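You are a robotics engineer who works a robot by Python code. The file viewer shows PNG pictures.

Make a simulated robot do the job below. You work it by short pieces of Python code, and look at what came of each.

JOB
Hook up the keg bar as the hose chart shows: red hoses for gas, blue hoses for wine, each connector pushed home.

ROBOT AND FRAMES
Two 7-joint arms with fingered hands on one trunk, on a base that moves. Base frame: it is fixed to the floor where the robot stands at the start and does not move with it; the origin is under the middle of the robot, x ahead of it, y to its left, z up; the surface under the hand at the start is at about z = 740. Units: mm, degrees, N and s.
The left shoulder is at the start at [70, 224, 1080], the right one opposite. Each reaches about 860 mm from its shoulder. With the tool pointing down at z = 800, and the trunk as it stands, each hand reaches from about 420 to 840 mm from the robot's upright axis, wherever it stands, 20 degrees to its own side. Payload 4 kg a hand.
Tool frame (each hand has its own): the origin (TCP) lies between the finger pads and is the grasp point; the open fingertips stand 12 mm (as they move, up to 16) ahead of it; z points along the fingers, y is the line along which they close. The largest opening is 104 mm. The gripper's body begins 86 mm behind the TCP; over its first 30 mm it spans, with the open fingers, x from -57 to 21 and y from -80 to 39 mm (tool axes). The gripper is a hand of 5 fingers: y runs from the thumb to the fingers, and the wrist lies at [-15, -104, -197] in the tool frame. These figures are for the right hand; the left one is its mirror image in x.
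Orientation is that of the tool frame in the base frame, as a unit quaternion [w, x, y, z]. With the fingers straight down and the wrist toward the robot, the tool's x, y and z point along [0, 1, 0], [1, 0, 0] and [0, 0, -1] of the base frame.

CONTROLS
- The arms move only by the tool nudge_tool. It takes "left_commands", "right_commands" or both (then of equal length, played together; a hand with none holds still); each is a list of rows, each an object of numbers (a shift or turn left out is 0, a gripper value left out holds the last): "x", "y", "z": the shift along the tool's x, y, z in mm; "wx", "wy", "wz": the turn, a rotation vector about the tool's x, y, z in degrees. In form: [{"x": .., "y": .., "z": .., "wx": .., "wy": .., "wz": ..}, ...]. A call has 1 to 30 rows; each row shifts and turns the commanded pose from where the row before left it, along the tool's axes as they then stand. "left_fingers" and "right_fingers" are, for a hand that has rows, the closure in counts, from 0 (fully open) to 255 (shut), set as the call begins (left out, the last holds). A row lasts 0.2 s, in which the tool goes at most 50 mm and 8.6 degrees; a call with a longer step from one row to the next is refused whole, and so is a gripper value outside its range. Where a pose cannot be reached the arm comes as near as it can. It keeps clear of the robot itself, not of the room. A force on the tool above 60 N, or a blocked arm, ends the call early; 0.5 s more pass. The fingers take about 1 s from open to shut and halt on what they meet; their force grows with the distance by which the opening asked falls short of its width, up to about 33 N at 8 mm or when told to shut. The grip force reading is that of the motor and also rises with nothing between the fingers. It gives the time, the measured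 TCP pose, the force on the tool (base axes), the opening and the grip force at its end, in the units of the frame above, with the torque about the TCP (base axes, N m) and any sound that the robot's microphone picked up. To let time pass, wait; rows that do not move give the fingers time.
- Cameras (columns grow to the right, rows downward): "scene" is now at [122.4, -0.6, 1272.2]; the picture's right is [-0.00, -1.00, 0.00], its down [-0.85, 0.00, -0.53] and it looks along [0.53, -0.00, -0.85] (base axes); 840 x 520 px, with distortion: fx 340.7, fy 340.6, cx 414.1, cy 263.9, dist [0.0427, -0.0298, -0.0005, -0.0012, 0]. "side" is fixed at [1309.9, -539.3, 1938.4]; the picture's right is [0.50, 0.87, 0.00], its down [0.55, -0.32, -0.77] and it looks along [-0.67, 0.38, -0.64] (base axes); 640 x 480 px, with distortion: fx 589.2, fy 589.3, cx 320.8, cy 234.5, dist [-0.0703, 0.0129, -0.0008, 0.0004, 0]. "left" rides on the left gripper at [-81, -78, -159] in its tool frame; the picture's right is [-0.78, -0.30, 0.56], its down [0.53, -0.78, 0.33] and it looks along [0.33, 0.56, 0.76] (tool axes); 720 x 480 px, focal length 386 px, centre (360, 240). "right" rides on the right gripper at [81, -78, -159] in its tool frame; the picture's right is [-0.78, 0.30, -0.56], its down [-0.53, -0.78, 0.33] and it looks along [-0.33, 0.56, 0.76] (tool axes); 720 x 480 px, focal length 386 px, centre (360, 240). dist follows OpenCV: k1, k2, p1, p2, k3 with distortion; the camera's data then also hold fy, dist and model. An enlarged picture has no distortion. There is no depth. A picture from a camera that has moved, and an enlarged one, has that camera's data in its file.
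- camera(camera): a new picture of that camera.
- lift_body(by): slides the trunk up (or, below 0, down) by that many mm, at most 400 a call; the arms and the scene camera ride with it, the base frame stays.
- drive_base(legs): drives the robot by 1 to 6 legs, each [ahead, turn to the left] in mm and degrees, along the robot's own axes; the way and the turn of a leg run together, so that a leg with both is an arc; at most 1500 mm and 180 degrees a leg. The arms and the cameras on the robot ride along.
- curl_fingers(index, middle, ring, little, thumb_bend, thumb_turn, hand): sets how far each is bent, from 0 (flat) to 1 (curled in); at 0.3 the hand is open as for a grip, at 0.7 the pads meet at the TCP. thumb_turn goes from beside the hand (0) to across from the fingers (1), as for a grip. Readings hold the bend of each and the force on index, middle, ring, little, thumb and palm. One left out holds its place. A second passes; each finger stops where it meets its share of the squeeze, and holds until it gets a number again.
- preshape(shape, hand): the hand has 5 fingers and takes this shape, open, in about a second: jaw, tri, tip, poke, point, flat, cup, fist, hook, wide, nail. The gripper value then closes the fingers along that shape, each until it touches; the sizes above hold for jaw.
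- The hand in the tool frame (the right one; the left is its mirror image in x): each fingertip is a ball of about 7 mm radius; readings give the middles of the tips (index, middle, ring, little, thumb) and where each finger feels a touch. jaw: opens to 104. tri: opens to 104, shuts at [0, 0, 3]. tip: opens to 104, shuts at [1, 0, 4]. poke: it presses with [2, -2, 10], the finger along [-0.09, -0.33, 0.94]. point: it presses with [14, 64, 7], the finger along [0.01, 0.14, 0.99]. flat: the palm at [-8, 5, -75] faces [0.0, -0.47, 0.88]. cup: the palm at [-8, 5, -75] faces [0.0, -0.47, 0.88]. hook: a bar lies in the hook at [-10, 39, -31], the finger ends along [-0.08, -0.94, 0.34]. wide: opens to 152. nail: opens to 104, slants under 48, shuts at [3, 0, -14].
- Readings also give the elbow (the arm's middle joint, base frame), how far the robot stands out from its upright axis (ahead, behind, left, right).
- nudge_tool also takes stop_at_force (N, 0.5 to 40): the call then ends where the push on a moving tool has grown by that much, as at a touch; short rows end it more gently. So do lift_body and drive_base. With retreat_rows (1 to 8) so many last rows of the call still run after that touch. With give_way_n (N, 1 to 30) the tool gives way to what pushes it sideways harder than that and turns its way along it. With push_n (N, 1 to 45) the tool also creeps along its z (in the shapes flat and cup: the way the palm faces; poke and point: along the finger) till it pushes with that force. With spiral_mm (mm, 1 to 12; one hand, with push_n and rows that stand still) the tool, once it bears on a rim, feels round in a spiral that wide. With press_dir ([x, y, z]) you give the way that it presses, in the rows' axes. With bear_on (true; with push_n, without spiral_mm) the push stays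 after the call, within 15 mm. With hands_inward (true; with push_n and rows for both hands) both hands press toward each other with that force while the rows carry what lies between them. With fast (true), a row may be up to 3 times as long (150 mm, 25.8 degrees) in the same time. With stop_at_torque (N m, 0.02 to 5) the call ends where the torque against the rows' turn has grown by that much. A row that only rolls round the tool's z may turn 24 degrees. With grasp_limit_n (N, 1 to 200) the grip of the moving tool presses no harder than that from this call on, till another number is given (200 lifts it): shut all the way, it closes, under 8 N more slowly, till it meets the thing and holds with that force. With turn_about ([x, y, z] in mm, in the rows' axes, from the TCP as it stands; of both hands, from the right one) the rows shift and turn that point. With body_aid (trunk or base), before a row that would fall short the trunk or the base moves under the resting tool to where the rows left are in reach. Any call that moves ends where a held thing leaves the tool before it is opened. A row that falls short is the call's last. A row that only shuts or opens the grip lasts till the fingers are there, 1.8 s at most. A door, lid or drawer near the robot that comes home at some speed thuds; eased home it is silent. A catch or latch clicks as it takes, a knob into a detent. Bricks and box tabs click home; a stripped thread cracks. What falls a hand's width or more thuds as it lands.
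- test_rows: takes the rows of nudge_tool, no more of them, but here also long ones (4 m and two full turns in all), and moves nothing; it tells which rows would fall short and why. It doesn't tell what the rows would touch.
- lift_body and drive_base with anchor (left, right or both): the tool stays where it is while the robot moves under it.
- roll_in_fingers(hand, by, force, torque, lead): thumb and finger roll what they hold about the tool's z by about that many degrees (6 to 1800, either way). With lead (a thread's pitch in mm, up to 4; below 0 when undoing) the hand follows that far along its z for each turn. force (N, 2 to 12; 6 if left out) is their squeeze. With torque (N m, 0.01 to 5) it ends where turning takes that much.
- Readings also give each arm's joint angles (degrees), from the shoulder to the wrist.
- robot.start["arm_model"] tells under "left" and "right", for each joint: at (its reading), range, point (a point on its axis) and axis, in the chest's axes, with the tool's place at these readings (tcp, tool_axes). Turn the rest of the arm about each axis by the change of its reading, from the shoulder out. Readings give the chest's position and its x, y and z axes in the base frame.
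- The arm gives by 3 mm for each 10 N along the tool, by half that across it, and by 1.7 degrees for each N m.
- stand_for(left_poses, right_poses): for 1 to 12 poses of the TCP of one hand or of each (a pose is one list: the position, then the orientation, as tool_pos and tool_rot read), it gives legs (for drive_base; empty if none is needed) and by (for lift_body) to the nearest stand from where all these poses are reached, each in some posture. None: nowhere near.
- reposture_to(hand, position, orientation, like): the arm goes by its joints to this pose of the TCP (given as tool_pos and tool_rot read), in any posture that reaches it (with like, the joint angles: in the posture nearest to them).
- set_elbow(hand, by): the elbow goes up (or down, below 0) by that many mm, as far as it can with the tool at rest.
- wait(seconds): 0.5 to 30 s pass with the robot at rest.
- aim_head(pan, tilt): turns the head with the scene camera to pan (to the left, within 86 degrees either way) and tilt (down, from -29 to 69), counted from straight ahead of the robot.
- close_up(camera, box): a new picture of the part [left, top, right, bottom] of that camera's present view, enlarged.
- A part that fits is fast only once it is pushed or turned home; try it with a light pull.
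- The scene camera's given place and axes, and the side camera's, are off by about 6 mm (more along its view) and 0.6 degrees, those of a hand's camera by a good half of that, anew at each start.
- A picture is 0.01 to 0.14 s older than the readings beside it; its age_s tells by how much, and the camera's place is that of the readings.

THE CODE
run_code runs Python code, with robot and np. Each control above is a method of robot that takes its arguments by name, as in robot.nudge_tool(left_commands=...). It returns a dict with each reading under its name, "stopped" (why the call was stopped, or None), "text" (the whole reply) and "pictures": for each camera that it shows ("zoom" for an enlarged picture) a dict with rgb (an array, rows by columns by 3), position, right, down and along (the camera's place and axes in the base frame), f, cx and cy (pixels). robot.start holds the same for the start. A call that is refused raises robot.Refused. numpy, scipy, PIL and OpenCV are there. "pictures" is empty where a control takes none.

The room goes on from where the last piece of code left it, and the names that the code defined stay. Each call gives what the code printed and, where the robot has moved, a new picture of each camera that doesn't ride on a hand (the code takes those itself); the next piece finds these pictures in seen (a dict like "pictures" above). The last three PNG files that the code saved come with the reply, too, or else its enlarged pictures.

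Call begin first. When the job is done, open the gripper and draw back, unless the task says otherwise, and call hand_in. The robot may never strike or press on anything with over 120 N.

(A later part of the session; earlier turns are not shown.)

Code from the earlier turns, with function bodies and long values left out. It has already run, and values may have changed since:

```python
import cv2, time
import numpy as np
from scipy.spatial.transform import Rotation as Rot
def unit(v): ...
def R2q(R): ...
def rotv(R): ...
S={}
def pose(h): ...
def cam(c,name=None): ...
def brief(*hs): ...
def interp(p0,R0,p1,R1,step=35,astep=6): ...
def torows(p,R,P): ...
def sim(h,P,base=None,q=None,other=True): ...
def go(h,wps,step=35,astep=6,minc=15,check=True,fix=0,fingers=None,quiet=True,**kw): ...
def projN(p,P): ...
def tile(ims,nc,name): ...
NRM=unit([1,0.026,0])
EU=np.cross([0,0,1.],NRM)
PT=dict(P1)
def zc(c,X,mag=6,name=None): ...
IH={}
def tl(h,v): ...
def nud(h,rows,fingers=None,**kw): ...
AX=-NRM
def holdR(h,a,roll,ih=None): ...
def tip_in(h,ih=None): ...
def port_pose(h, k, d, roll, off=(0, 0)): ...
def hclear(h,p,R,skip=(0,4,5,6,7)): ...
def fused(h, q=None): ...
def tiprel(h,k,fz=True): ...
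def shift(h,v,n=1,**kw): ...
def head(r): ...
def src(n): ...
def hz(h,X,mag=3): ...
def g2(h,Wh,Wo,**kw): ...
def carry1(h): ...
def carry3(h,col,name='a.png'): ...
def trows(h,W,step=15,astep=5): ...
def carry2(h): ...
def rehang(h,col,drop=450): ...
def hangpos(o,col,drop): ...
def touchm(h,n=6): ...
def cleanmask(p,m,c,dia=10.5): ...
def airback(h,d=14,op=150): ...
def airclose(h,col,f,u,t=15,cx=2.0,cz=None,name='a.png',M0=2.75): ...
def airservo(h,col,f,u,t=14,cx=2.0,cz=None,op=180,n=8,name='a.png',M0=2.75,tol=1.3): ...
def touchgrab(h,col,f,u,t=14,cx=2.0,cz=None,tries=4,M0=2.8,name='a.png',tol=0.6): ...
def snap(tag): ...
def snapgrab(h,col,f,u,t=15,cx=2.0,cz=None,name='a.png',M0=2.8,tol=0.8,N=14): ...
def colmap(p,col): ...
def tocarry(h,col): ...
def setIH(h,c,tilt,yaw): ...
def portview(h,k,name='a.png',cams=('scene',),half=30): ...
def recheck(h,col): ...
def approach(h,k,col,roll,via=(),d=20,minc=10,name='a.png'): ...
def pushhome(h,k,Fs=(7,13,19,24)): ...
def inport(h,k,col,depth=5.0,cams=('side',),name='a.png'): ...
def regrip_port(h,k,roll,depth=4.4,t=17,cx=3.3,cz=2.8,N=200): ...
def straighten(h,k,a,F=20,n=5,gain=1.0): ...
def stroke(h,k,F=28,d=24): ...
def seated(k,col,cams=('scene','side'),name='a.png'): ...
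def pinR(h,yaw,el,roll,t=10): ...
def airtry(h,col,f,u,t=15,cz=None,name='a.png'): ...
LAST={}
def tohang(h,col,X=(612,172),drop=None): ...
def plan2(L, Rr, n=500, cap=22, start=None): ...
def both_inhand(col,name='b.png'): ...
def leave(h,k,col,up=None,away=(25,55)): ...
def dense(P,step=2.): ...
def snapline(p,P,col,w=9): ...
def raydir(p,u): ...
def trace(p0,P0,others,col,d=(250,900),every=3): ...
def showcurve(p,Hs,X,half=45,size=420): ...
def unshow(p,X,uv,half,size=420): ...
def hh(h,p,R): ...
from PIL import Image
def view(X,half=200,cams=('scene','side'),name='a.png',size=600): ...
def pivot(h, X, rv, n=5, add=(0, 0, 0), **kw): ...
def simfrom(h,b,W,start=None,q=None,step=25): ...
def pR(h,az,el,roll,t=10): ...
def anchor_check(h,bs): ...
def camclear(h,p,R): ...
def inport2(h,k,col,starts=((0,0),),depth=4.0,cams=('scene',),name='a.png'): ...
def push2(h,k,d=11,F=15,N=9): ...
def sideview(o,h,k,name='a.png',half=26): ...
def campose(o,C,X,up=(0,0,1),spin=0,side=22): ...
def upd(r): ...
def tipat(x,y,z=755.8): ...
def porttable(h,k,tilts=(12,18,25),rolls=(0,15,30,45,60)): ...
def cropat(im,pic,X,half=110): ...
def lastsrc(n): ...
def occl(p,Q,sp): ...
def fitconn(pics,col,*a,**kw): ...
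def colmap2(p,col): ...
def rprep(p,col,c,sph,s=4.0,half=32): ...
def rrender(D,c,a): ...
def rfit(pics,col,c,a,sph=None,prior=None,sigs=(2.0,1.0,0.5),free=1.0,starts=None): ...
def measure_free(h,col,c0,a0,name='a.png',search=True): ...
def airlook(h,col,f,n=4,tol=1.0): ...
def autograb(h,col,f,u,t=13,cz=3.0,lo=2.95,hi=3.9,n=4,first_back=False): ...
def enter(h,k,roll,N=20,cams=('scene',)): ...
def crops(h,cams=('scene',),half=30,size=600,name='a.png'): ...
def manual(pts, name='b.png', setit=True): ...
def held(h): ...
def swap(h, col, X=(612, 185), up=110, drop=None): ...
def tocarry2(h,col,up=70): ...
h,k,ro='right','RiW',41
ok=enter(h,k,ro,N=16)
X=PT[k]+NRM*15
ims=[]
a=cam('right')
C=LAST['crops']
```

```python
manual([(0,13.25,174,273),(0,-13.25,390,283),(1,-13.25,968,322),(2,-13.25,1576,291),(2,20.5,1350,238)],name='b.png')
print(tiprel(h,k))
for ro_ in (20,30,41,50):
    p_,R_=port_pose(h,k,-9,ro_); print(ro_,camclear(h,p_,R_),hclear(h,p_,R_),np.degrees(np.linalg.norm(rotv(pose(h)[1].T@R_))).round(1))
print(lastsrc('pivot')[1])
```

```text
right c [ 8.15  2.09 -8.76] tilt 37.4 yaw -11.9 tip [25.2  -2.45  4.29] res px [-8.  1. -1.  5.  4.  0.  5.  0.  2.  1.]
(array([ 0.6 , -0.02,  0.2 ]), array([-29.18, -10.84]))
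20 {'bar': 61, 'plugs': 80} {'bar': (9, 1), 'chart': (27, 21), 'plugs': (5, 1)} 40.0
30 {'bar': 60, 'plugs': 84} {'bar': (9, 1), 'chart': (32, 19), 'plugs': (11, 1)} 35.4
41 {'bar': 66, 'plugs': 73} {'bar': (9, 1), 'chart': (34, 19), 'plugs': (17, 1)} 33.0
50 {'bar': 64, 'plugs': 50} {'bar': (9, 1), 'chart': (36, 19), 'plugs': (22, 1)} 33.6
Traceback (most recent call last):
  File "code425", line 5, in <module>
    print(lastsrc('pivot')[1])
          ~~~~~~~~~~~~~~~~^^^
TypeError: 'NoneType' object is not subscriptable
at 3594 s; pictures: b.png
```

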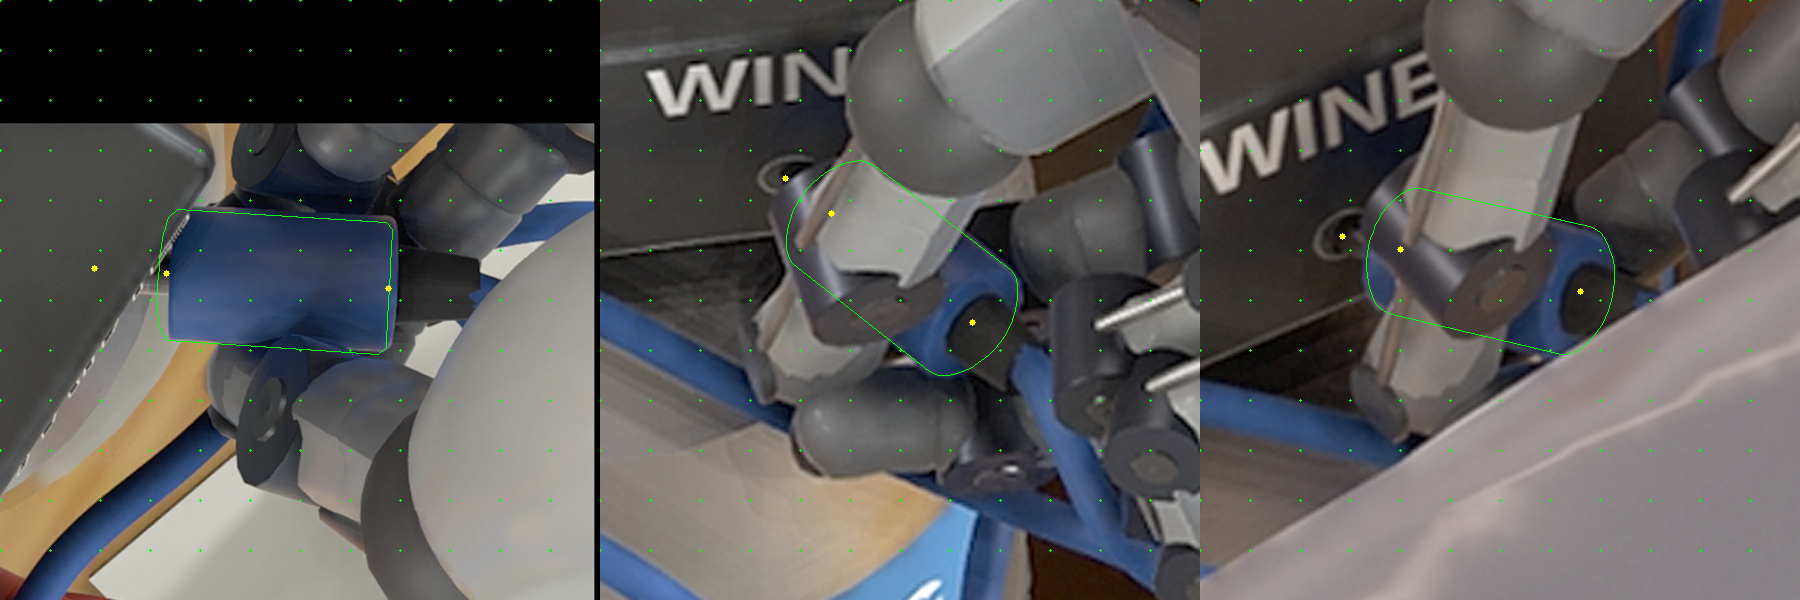

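```python
p,R=pose(h); aw=R@IH[h][1]; ax=np.cross(aw,AX); ang=np.degrees(np.arcsin(np.linalg.norm(ax))); rv=R.T@unit(ax)*ang; print(ang,rv)
n=6; row=dict(wx=rv[0]/2/n,wy=rv[1]/2/n,wz=rv[2]/2/n)
r=nud(h,[row]*n,turn_about=[float(v) for v in tip_in(h)]); print(head(r)); brief(h); print(S['right_finger forces'],S['right_touch'],tiprel(h,k))
ims=portview(h,k,cams=('scene','side'),half=36)
```

```text
32.89972026719746 [-4.08 28.82 15.34]
[]
t 3595.8 stopped None base [1017.1 -301.7  176.8 1424.6]
  right [416.3, -228.4, 953.0] [-0.169, 0.09, 0.922, -0.336] F [2.6, 0.4, -2.7] gap 4.5 grip 15.8 q [52.0, 18.0, -77.0, 70.0, 44.0, -68.0, 158.0]
[8.0, 0.2, 0.0, 0.0, 0.0, 0.0] [[10.3, 8.2, -3.6], None, None, None, None] (array([-1.33, -0.72, -0.1 ]), array([-15.25,  -5.55]))
at 3596 s; pictures: scene, side, a.png
```

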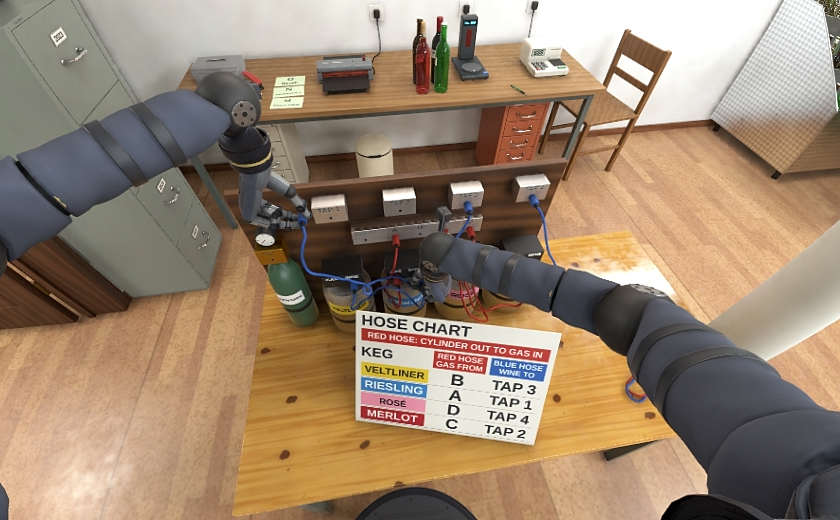

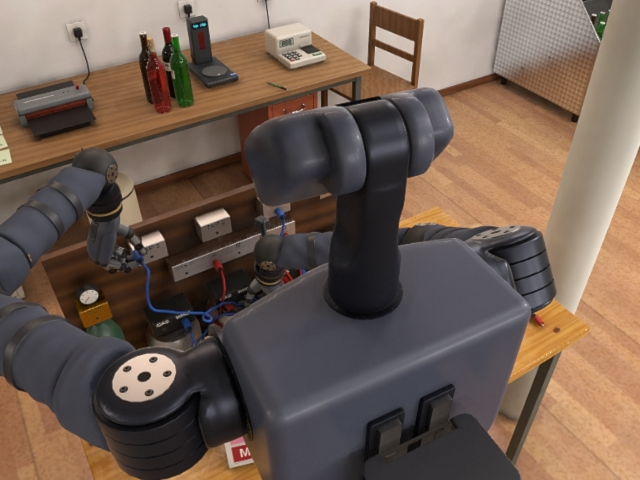

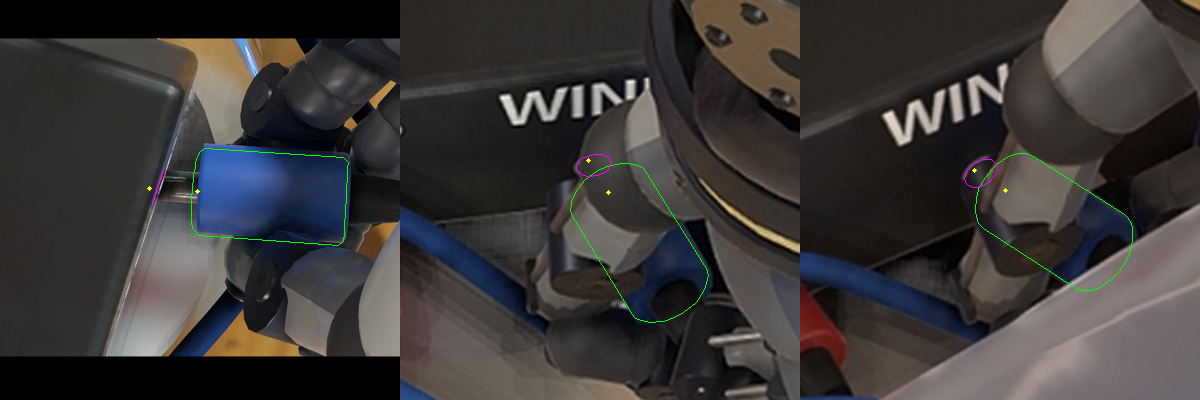

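```python
p,R=pose(h); aw=R@IH[h][1]; ax=np.cross(aw,AX); ang=np.degrees(np.arcsin(np.linalg.norm(ax))); rv=R.T@unit(ax)*ang; print(ang,rv)
print(robot.start['arm_model']['right'][ 'joints'][6] if 'joints' in robot.start['arm_model']['right'] else str(robot.start['arm_model']['right'])[-700:])
R1=R@Rot.from_rotvec(np.radians(rv)).as_matrix(); p1=p+R@tip_in(h)-R1@tip_in(h)
rows=torows(p,R,interp(p,R,p1,R1,3,3)); print(robot.test_rows(right_commands=rows)['text'][:600])
```

```text
16.45039037377521 [-2.17 14.32  7.81]
 -64.5, 72.06, 84.57, -115.14, 69.67], 'range': [[-66.0, 170.0], [-23.0, 147.0], [-147.0, 147.0], [2.0, 144.0], [-164.0, 164.0], [-115.0, 115.0], [-172.0, 172.0]], 'point': [[69.9, -155.2, 0.0], [69.9, -225.2, 0.0], [145.8, -228.4, 63.4], [318.0, -217.8, 218.4], [333.7, -139.9, 280.9], [332.7, 39.0, 392.6], [365.8, 39.0, 348.6]], 'axis': [[0.0, -1.0, -0.0002], [0.6408, 0.0002, -0.7677], [0.7673, -0.0322, 0.6404], [-0.5889, -0.4304, 0.684], [-0.0049, 0.8482, 0.5296], [0.7488, -0.3479, 0.5641], [0.602, 0.0012, -0.7985]], 'slides': [False, False, False, False, False, False, False], 'tcp': [437.2, 54.2, 195.4], 'tool_axes': [[-0.0003, 1.0, 0.0013], [1.0, 0.0003, 0.0003], [0.0003, 0.0013, -1.0]]}
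every row is in reach
right fingertips at the last pose, as now bent (base frame): [[406.0, -225.0, 946.0], [420.0, -240.0, 948.0], [471.0, -220.0, 991.0], [483.0, -225.0, 992.0], [413.0, -238.0, 955.0]]
at 3596 s; pictures: scene, side
```

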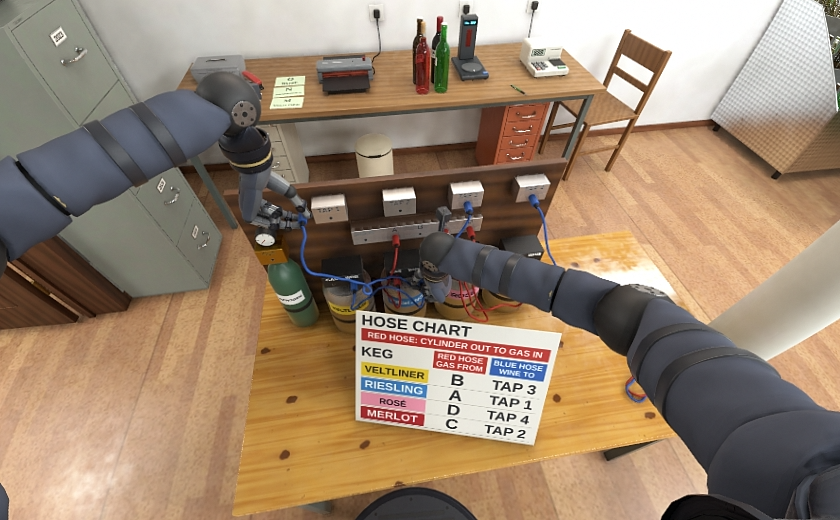

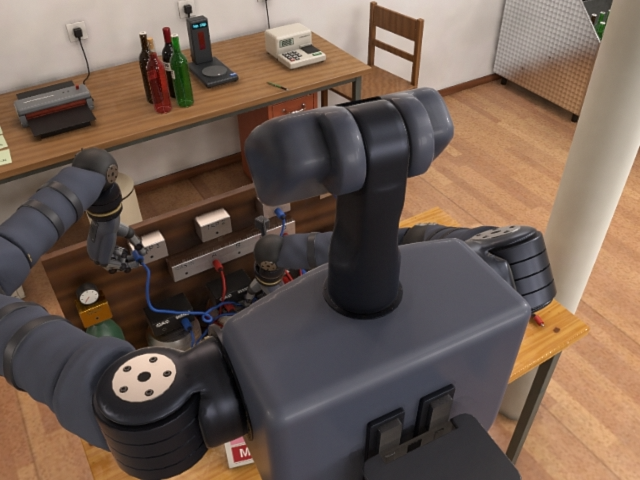

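```python
print(sim(h,interp(p,R,p1,R1,3,3)))
n=8; dn=tl(h,[0,0,-0.4]); row=dict(wx=rv[0]/n,wy=rv[1]/n,wz=rv[2]/n,x=dn[0]/n,y=dn[1]/n,z=dn[2]/n)
r=nud(h,[row]*n,turn_about=[float(v) for v in tip_in(h)]); print(head(r)); nud(h,[{}]*3); brief(h); print(S['right_finger forces'],S['right_touch'],tiprel(h,k))
ims=portview(h,k,cams=('scene','side'),half=36)
```

```text
{'err': 0.0, 'jm': 16, 'q': array([ 25.,  -4., -28.,  72.,  -4., -79., 147.]), 'bar': (8, 4), 'chart': (27, 19), 'pillar': (623, 33), 'plugs': (8, 0), 'table': (186, 5), 'other': (173, 41)}
[]
t 3598.5 stopped None base [1017.  -301.6  176.8 1424.8]
  right [412.9, -235.6, 951.2] [-0.257, 0.197, 0.891, -0.318] F [1.7, -0.5, -4.2] gap 3.5 grip 15.5 q [42.0, 12.0, -64.0, 72.0, 24.0, -74.0, 172.0]
[8.7, 0.0, 0.0, 0.1, 10.2, 0.1] [[10.4, 8.5, -2.7], None, None, None, [0.9, -1.1, -4.3]] (array([-2.79, -0.54, -0.06]), array([-0.06, -0.01]))
at 3599 s; pictures: scene, side, a.png
```

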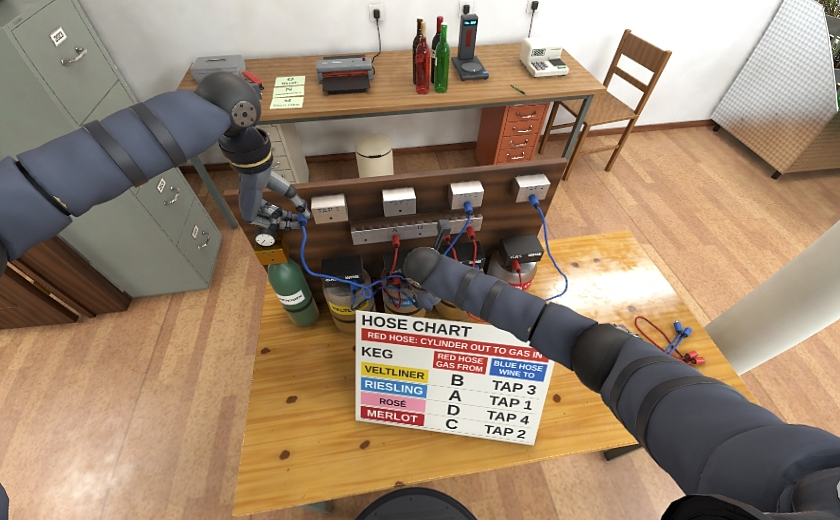

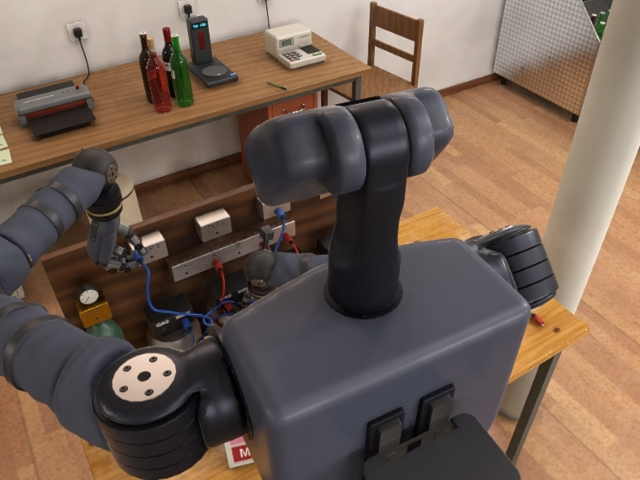

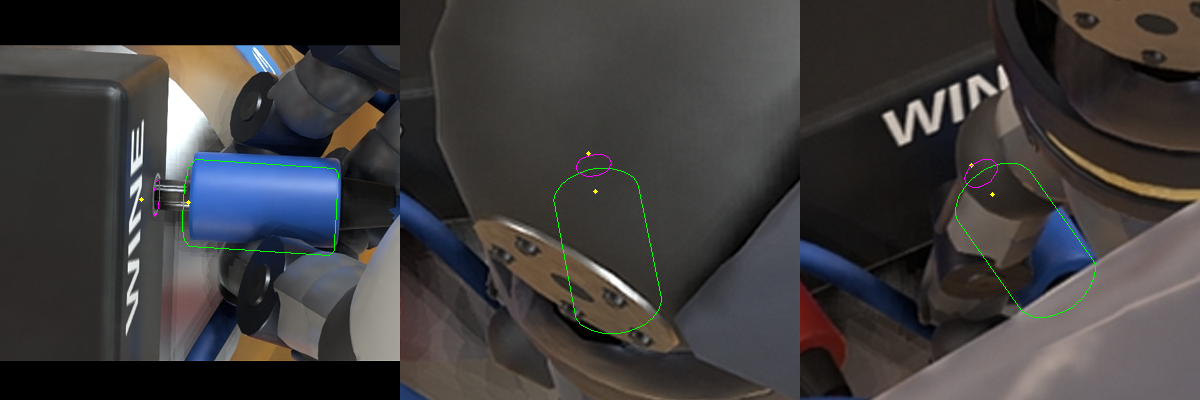

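```python
shift(h,[0,-0.1,-0.6]); nud(h,[{}]*2); print(S['right_force'],tiprel(h,k))
r=nud(h,[{}]*5,push_n=6,press_dir=tl(h,AX)); print(head(r),S['right_force'],tiprel(h,k),S['right_finger forces'],S['right_touch'])
ims=portview(h,k,cams=('side',),half=30)
```

```text
[2.5, -1.3, -4.3] (array([-2.76, -0.86, -0.35]), array([-0.14, -0.02]))
[] [5.7, 0.1, -4.2] (array([-3.36, -1.56, -0.38]), array([-0.06, -0.05])) [8.1, 0.1, 0.0, 0.0, 10.0, 0.0] [[10.4, 9.2, -3.2], None, None, None, [-0.3, -0.6, -4.9]]
at 3601 s; pictures: scene, side, a.png
```

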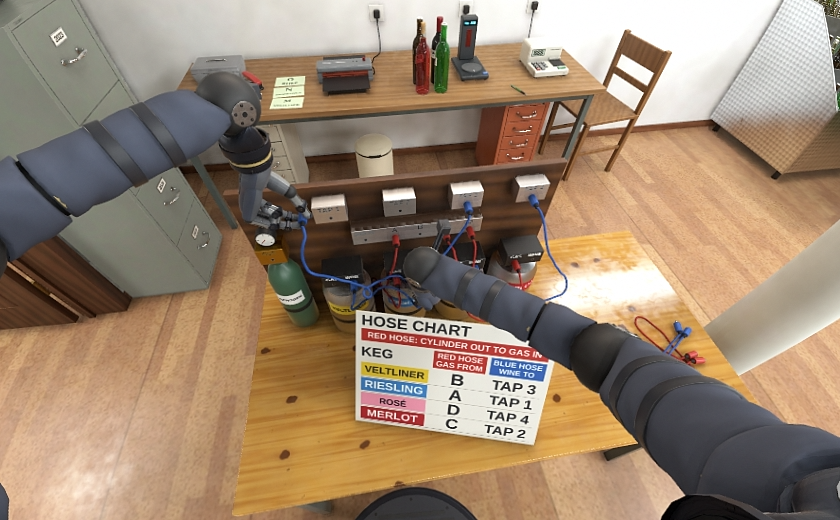

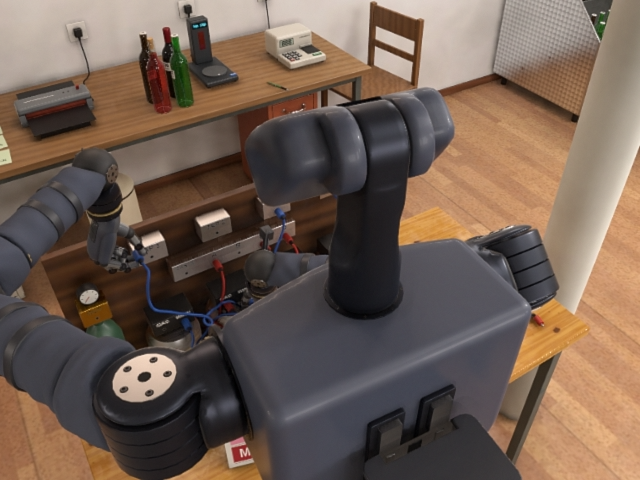

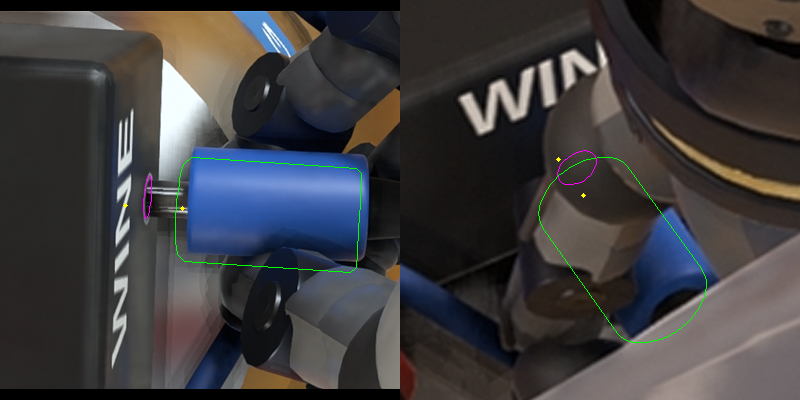

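```python
shift(h,NRM*0.4); 
for i in range(3):
    shift(h,[0,0.3,-0.8]); r=nud(h,[{}]*3); F=np.array(S['right_force']); print(F,tiprel(h,k),S['right_finger forces'],S['right_touch'],S['right_finger_gap'])
    if F[2]>-1.5: break
ims=portview(h,k,cams=('side',),half=30)
```

```text
[ 4.7 -0.4 -3.6] (array([-3.79, -1.33, -0.28]), array([-0.12,  0.02])) [7.6, 0.0, 0.1, 0.0, 9.9, 0.0] [[10.1, 9.8, -3.5], None, None, None, [-0.5, -1.2, -5.0]] 3.4
[ 4.1  0.4 -1.8] (array([-3.9 , -1.11, -0.76]), array([-0.04,  0.08])) [7.1, 0.0, 0.1, 0.0, 9.9, 0.0] [[9.9, 8.4, -3.6], None, None, None, [-0.1, -1.2, -4.6]] 3.4
[ 3.7 -1.2 -2.5] (array([-3.65, -1.84, -1.5 ]), array([-0.13,  0.23])) [7.0, 0.7, 0.1, 0.1, 0.0, 0.1] [[9.9, 8.9, -4.9], [-3.9, 12.5, -12.0], None, None, None] 1.8
at 3605 s; pictures: scene, side, a.png
```

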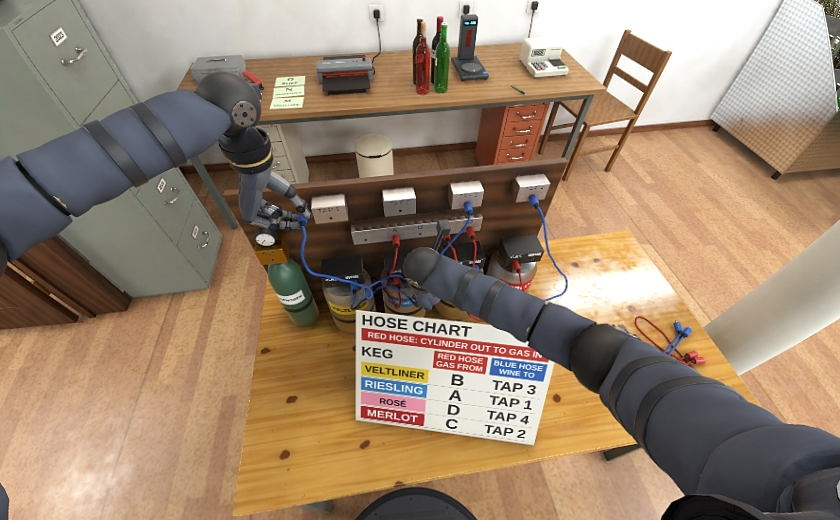

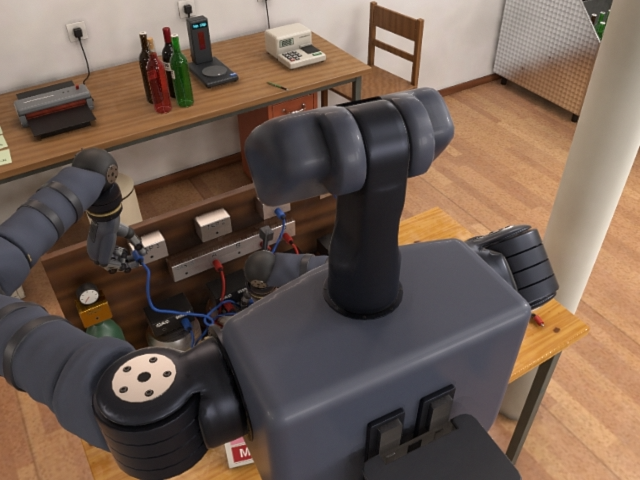

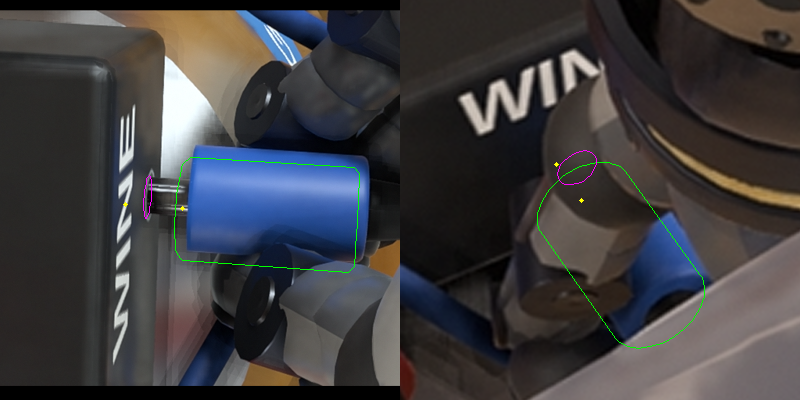

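```python
crops('right',cams=('side',),half=36); C=LAST['crops']
for i in range(2): print(((projN(C['pics'][i],PT[k])-C['Ms'][i][1])*C['Ms'][i][0]+300+[600*i,0]).round())
```

```text
[146. 277.]
[847. 189.]
at 3605 s; pictures: a.png
```

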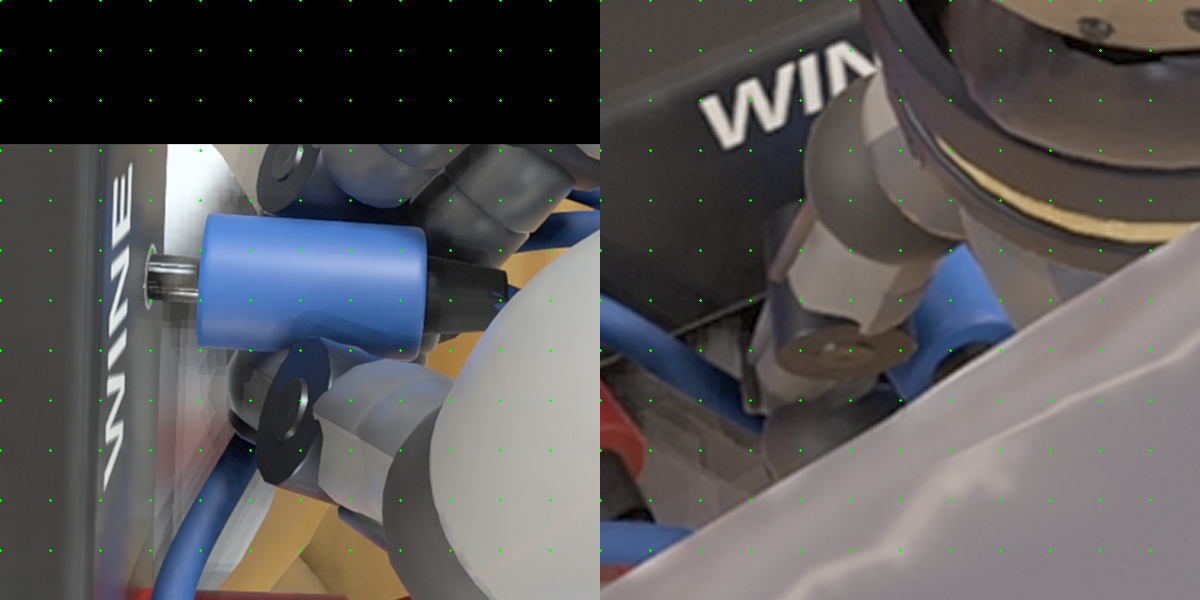

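```python
manual([(0,19.4,148,277),(0,13.25,200,279),(0,-13.25,418,294),(1,-13.25,968,378),(1,19.4,847,189)],name='b.png'); print(tiprel(h,k))
```

```text
right c [  8.22   3.66 -10.13] tilt 32.3 yaw -15.3 tip [26.12 -2.12  1.18] res px [-0. -0. -1.  1.  2. -2. -2. -0.  1.  0.]
(array([-2.23, -0.05,  0.2 ]), array([0.79, 6.17]))
at 3605 s; pictures: b.png
```

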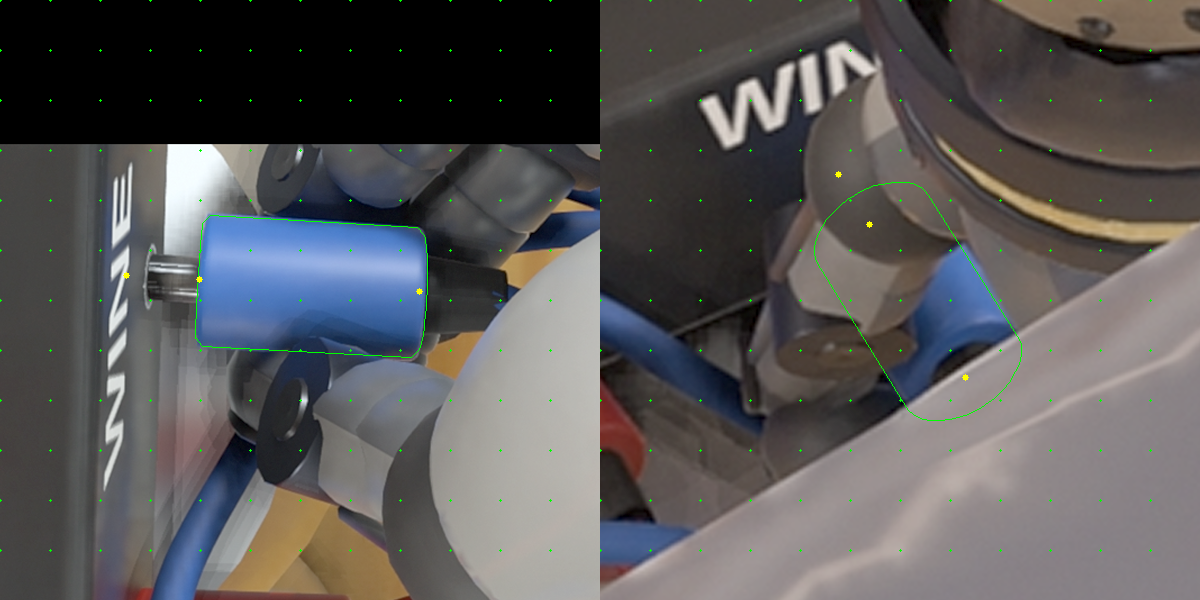

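```python
p,R=pose(h); aw=R@IH[h][1]; ax=np.cross(aw,AX); ang=np.degrees(np.arcsin(np.linalg.norm(ax))); rv=R.T@unit(ax)*ang; print(ang,rv)
n=4; row=dict(wx=rv[0]/n,wy=rv[1]/n,wz=rv[2]/n)
r=nud(h,[row]*n,turn_about=[float(v) for v in tip_in(h)]); print(head(r),S['right_force'],S['right_joint angles'],tiprel(h,k))
r=nud(h,[{}]*5,push_n=7,press_dir=tl(h,AX)); print(head(r),S['right_force'],tiprel(h,k),S['right_finger forces'],S['right_touch'],S['right_finger_gap'])
ims=portview(h,k,cams=('side',),half=30)
```

```text
6.233307868885229 [-3.04 -4.95  2.27]
[] [2.7, -1.0, -2.2] [44.2, 10.5, -62.6, 67.9, 29.9, -77.5, 167.4] (array([-2.55,  0.64,  0.55]), array([0.1 , 0.23]))
[] [6.1, -2.0, -1.3] (array([-3.77,  0.66,  0.4 ]), array([ 0.15, -0.08])) [8.0, 0.1, 0.0, 0.0, 11.2, 0.0] [[10.7, 8.9, -5.0], None, None, None, [0.7, -1.3, -4.9]] 0.9
at 3608 s; pictures: scene, side, a.png
```

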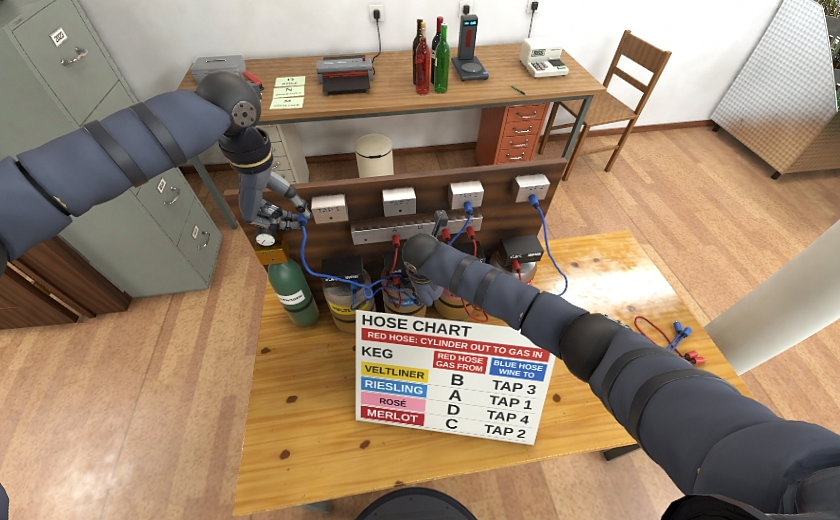

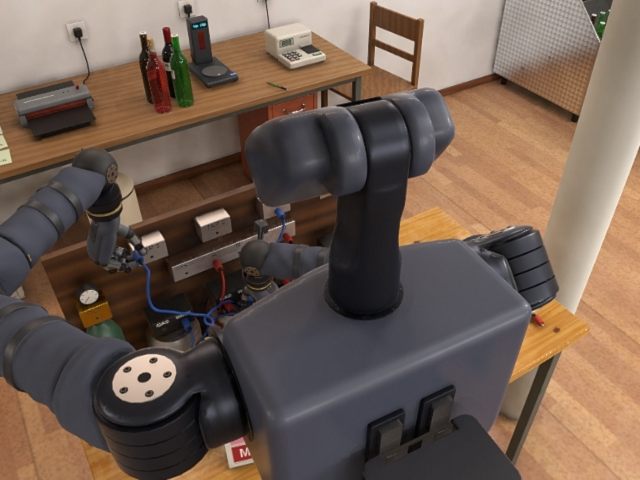

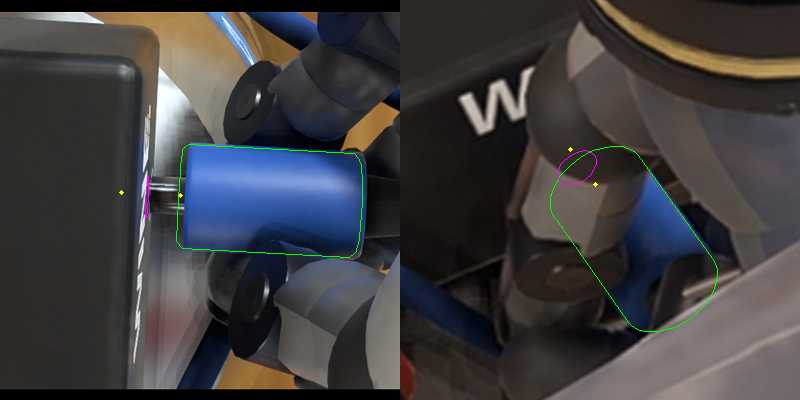

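```python
shift(h,-EU*0.5)
r=shift(h,AX*8,n=3,stop_at_force=12); print(r.get('heard'),bool(r['stopped']),S['right_force'],tiprel(h,k),S['right_finger forces'],S['right_touch'],S['right_finger_gap'])
ims=portview(h,k,cams=('side',),half=30)
```

```text
None False [12.3, -2.5, -3.9] (array([-9.51, -0.28, -0.29]), array([ 0.14, -0.2 ])) [8.1, 0.1, 0.1, 0.0, 0.1, 0.1] [[8.9, 8.1, -3.7], None, None, None, None] 1.3
at 3609 s; pictures: scene, side, a.png
```

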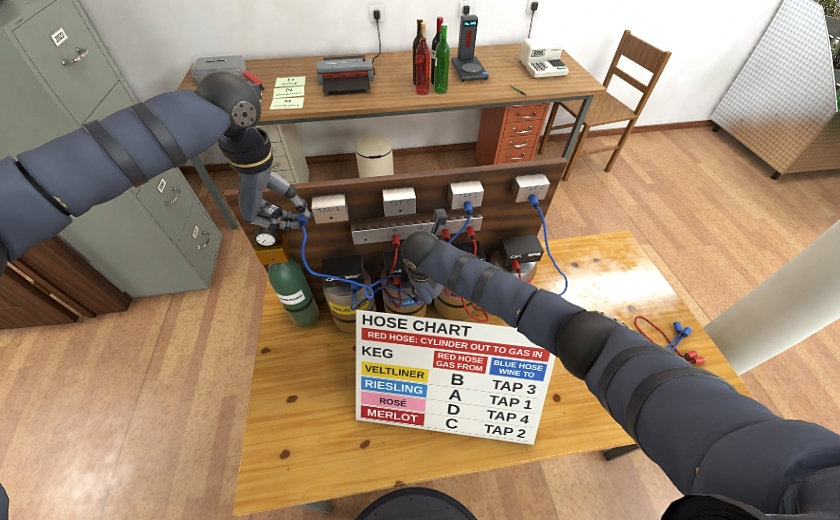

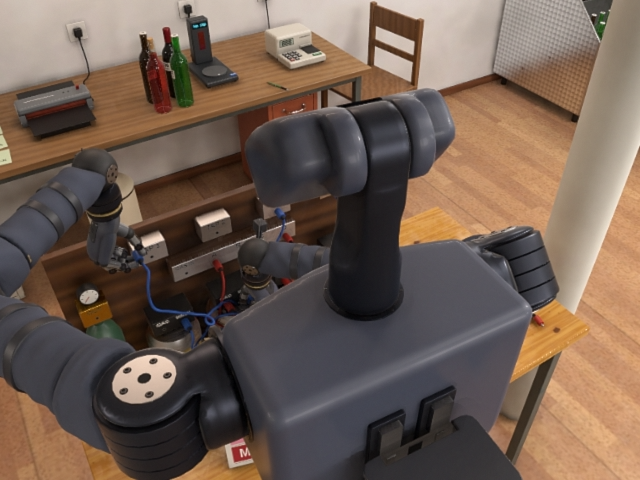

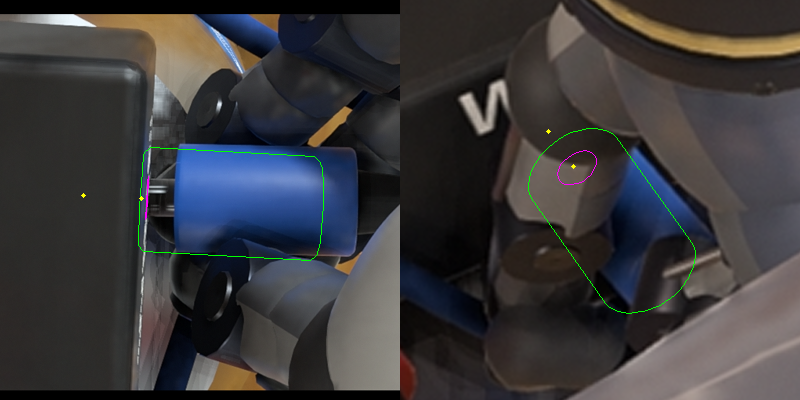

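```python
shift(h,NRM*2.0+[0,-0.3,-0.4]); print(S['right_force'])
nud(h,[{}]*5,185); print(S['right_force'],S['right_finger forces'],S['right_finger_gap'])
ims=portview(h,k,cams=('side',),half=30); touchm('left',2)
```

```text
[8.8, -1.3, -3.7]
[1.3, 2.2, 0.8] [0.1, 0.0, 0.0, 0.1, 0.8, 0.0] 27.9
   touch z [3.2 3.  2.6] M 2.90 dz [ 0.5 -1.3  0.3] dx [ 0.1 -0.5  0.3] x [-7.6  8.9  0.2] y [  4.5   3.6 -11.4] gap 11.4 F [3.8, 4.1, 7.8]
at 3615 s; pictures: scene, side, a.png
```

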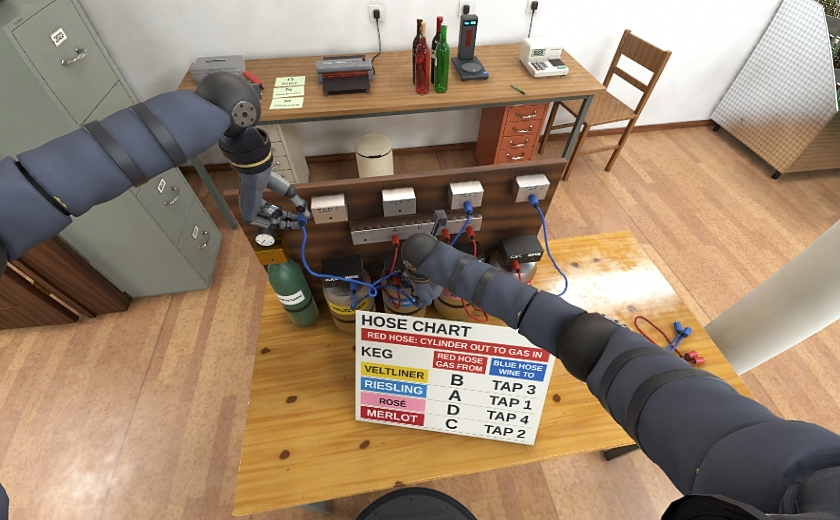

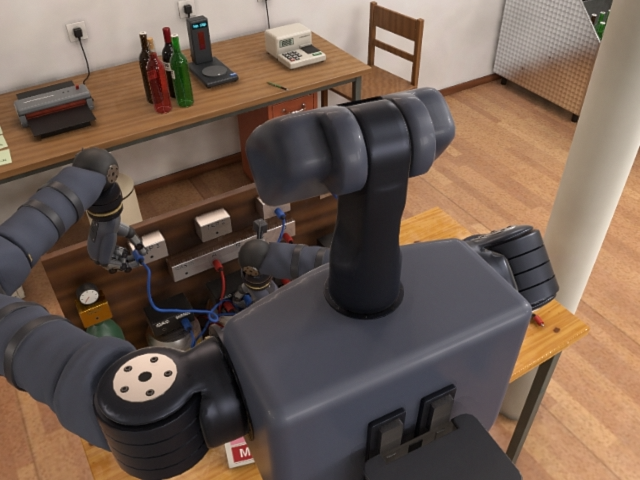

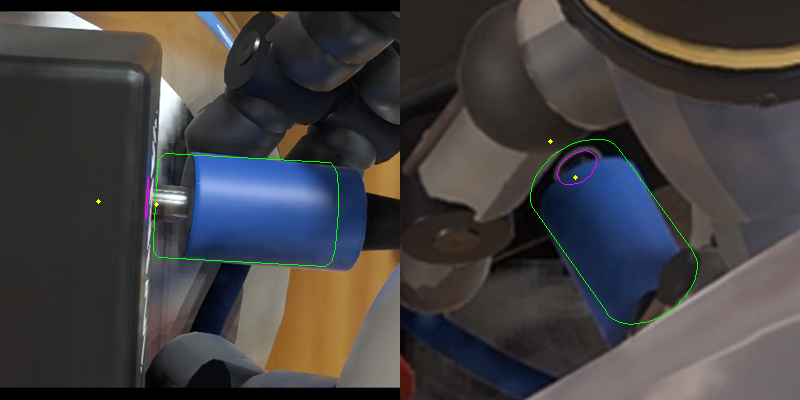

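```python
setIH('right',[3,4,-8],20,-20); crops('right',cams=('side',),half=36); C=LAST['crops']
for i in range(2): print(((projN(C['pics'][i],PT[k])-C['Ms'][i][1])*C['Ms'][i][0]+300+[600*i,0]).round())
print(S['right_touch'],S['right_fingertips']); a=cam('right'); Image.fromarray(a['rgb']).save('b.png')
```

```text
[143. 274.]
[851. 179.]
[None, None, None, None, [3.2, -24.8, 11.9]] [[9.0, 20.5, 3.6], [-8.7, 21.0, 3.9], [-25.7, -6.7, -54.7], [-35.8, -8.6, -62.4], [-0.9, -22.1, 2.9]]
at 3615 s; pictures: a.png, b.png
```

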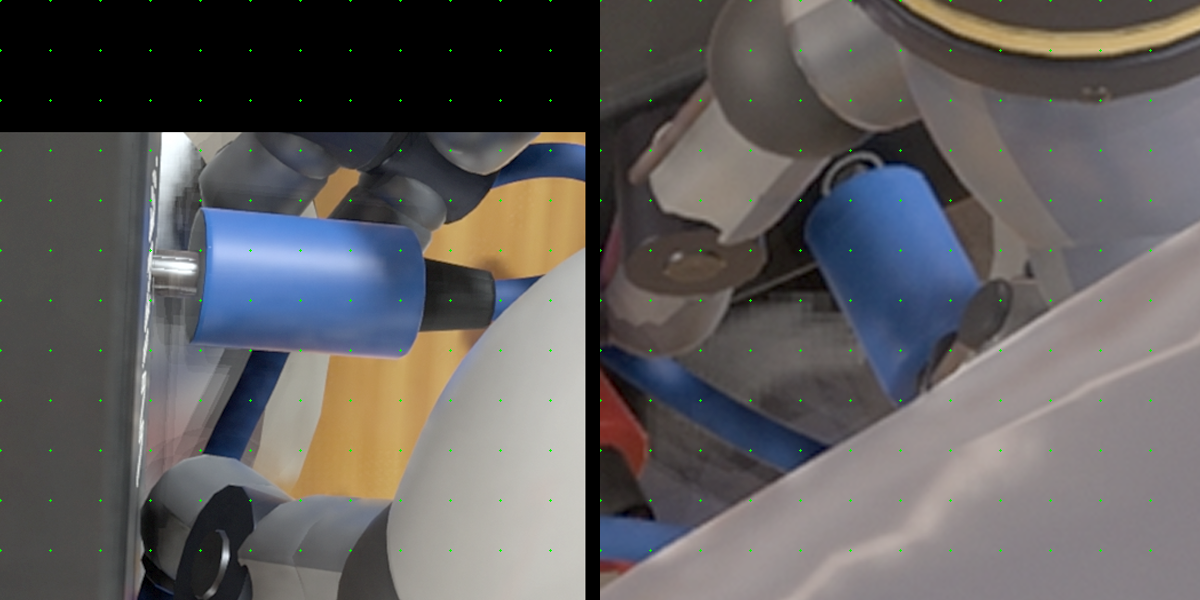

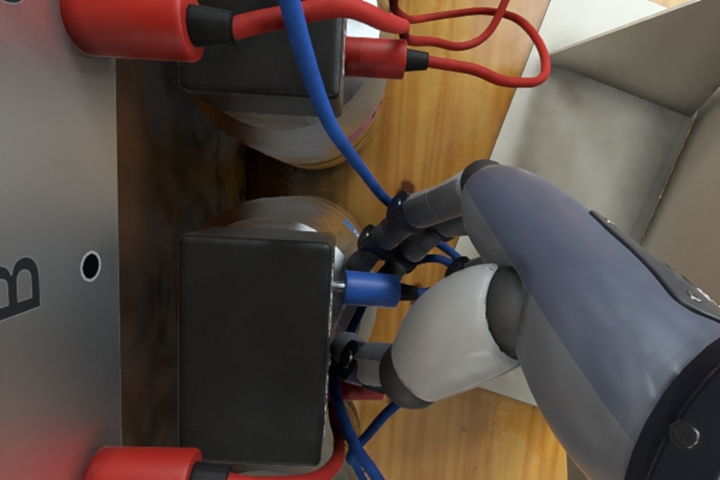

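```python
manual([(0,13.25,197,274),(0,-13.25,408,293),(1,13.25,868,213),(1,-13.25,948,375),(0,19.0,150,271),(1,19.0,851,179)],name='b.png'); print(tiprel(h,k))
p,R=pose(h); fw=dict(c=p+R@IH[h][0],a=R@IH[h][1]); print(fw)
```

```text
right c [ 3.7   5.07 -8.95] tilt 22.5 yaw -17.3 tip [23.06 -1.46 -0.92] res px [-3.  3.  1.  5.  3.  1.  6.  2. -4.  1.  3. -0.]
(array([-2.63,  0.4 ,  0.39]), array([4.57, 8.34]))
{'c': array([ 411.83, -225.81,  955.52]), 'a': array([-0.99,  0.05,  0.15])}
at 3615 s; pictures: b.png
```

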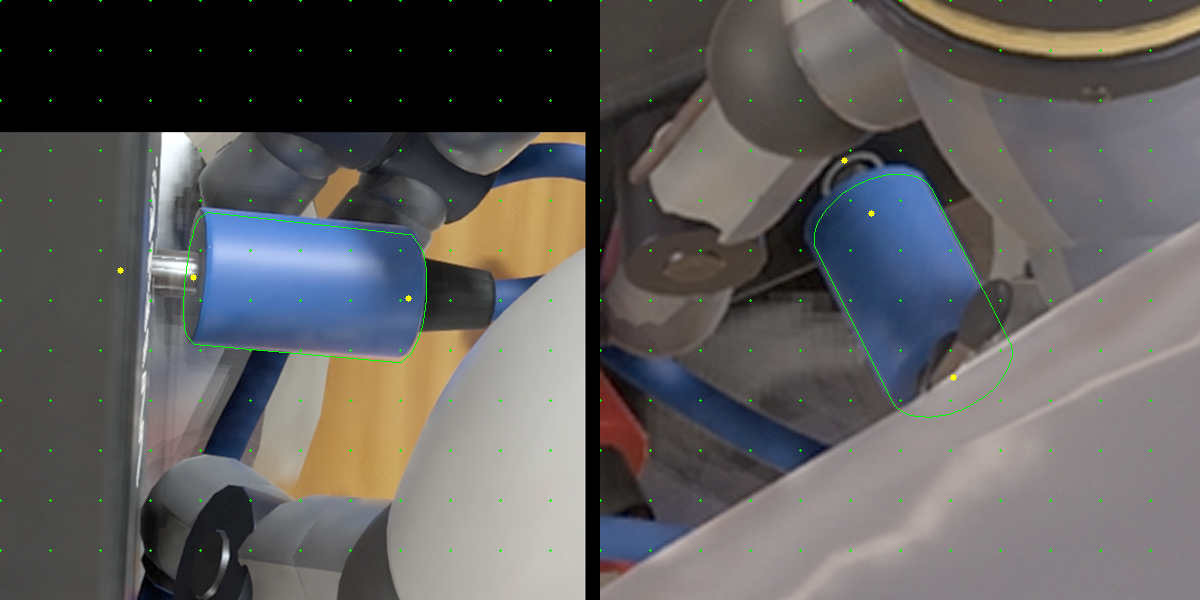

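```python
p,R=fused(h); S[h+'_tool_pos']=p.tolist(); S[h+'_tool_rot']=R2q(R)
setIH(h,[8.5,0.0,4.8],18,0); R1=holdR(h,fw['a'],41); p1=fw['c']-R1@IH[h][0]
print('move in tool axes',(R.T@(p1-p)).round(1),np.degrees(rotv(R.T@R1)).round(1),camclear(h,p1,R1),hclear(h,p1,R1))
# connector in the tool frame along the way
for s in np.linspace(0,1,6):
    Rs=R@Rot.from_rotvec(rotv(R.T@R1)*s).as_matrix(); ps=p+(p1-p)*s
    ci,ai=Rs.T@(fw['c']-ps),Rs.T@fw['a']; 
    d=lambda X:(lambda v:np.linalg.norm(v-ai*np.clip(v@ai,-24,13.25)))(np.array(X)-ci)-14.75
    print(round(s,1),ci.round(1),[round(d(S['right_fingertips'][j]),1) for j in (0,1,4)])
```

```text
move in tool axes [ -3.9   8.  -14.3] [  7.5  -4.7 -15.7] {'bar': 71, 'plugs': 67} {'bar': (29, 1), 'chart': (36, 19), 'plugs': (28, 14)}
0.0 [ 3.8  5.1 -9.1] [np.float64(5.4), np.float64(6.6), np.float64(14.1)]
0.2 [ 4.3  3.5 -6.4] [np.float64(5.1), np.float64(6.0), np.float64(12.6)]
0.4 [ 5.   2.3 -3.6] [np.float64(5.1), np.float64(5.7), np.float64(11.1)]
0.6 [ 6.   1.2 -0.8] [np.float64(5.1), np.float64(5.7), np.float64(9.7)]
0.8 [7.1 0.5 2. ] [np.float64(5.4), np.float64(6.1), np.float64(8.5)]
1.0 [ 8.5 -0.   4.8] [np.float64(5.8), np.float64(6.7), np.float64(7.4)]
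at 3615 s; pictures: none, as the robot has not moved
```

```python
r=go(h,[(p1,R1)],step=2.5,astep=2.5,check=False); nud(h,[{}]*2); print(S['right_force'],S['right_finger forces'],S['right_joint angles'])
pf,Rf=fused(h); print('err in tool',(Rf.T@(p1-pf)).round(1))
crops('right',cams=('side',),half=36,name='b.png'); ims=portview(h,k,cams=('side','scene'),half=30)
```

```text
[0.3, -1.0, -0.1] [0.0, 0.0, 0.0, 0.0, 0.0, 0.0] [42.0, 17.8, -64.6, 75.8, 28.2, -68.5, 154.8]
err in tool [-4.6  0.  -2. ]
at 3618 s; pictures: scene, side, b.png, a.png
```

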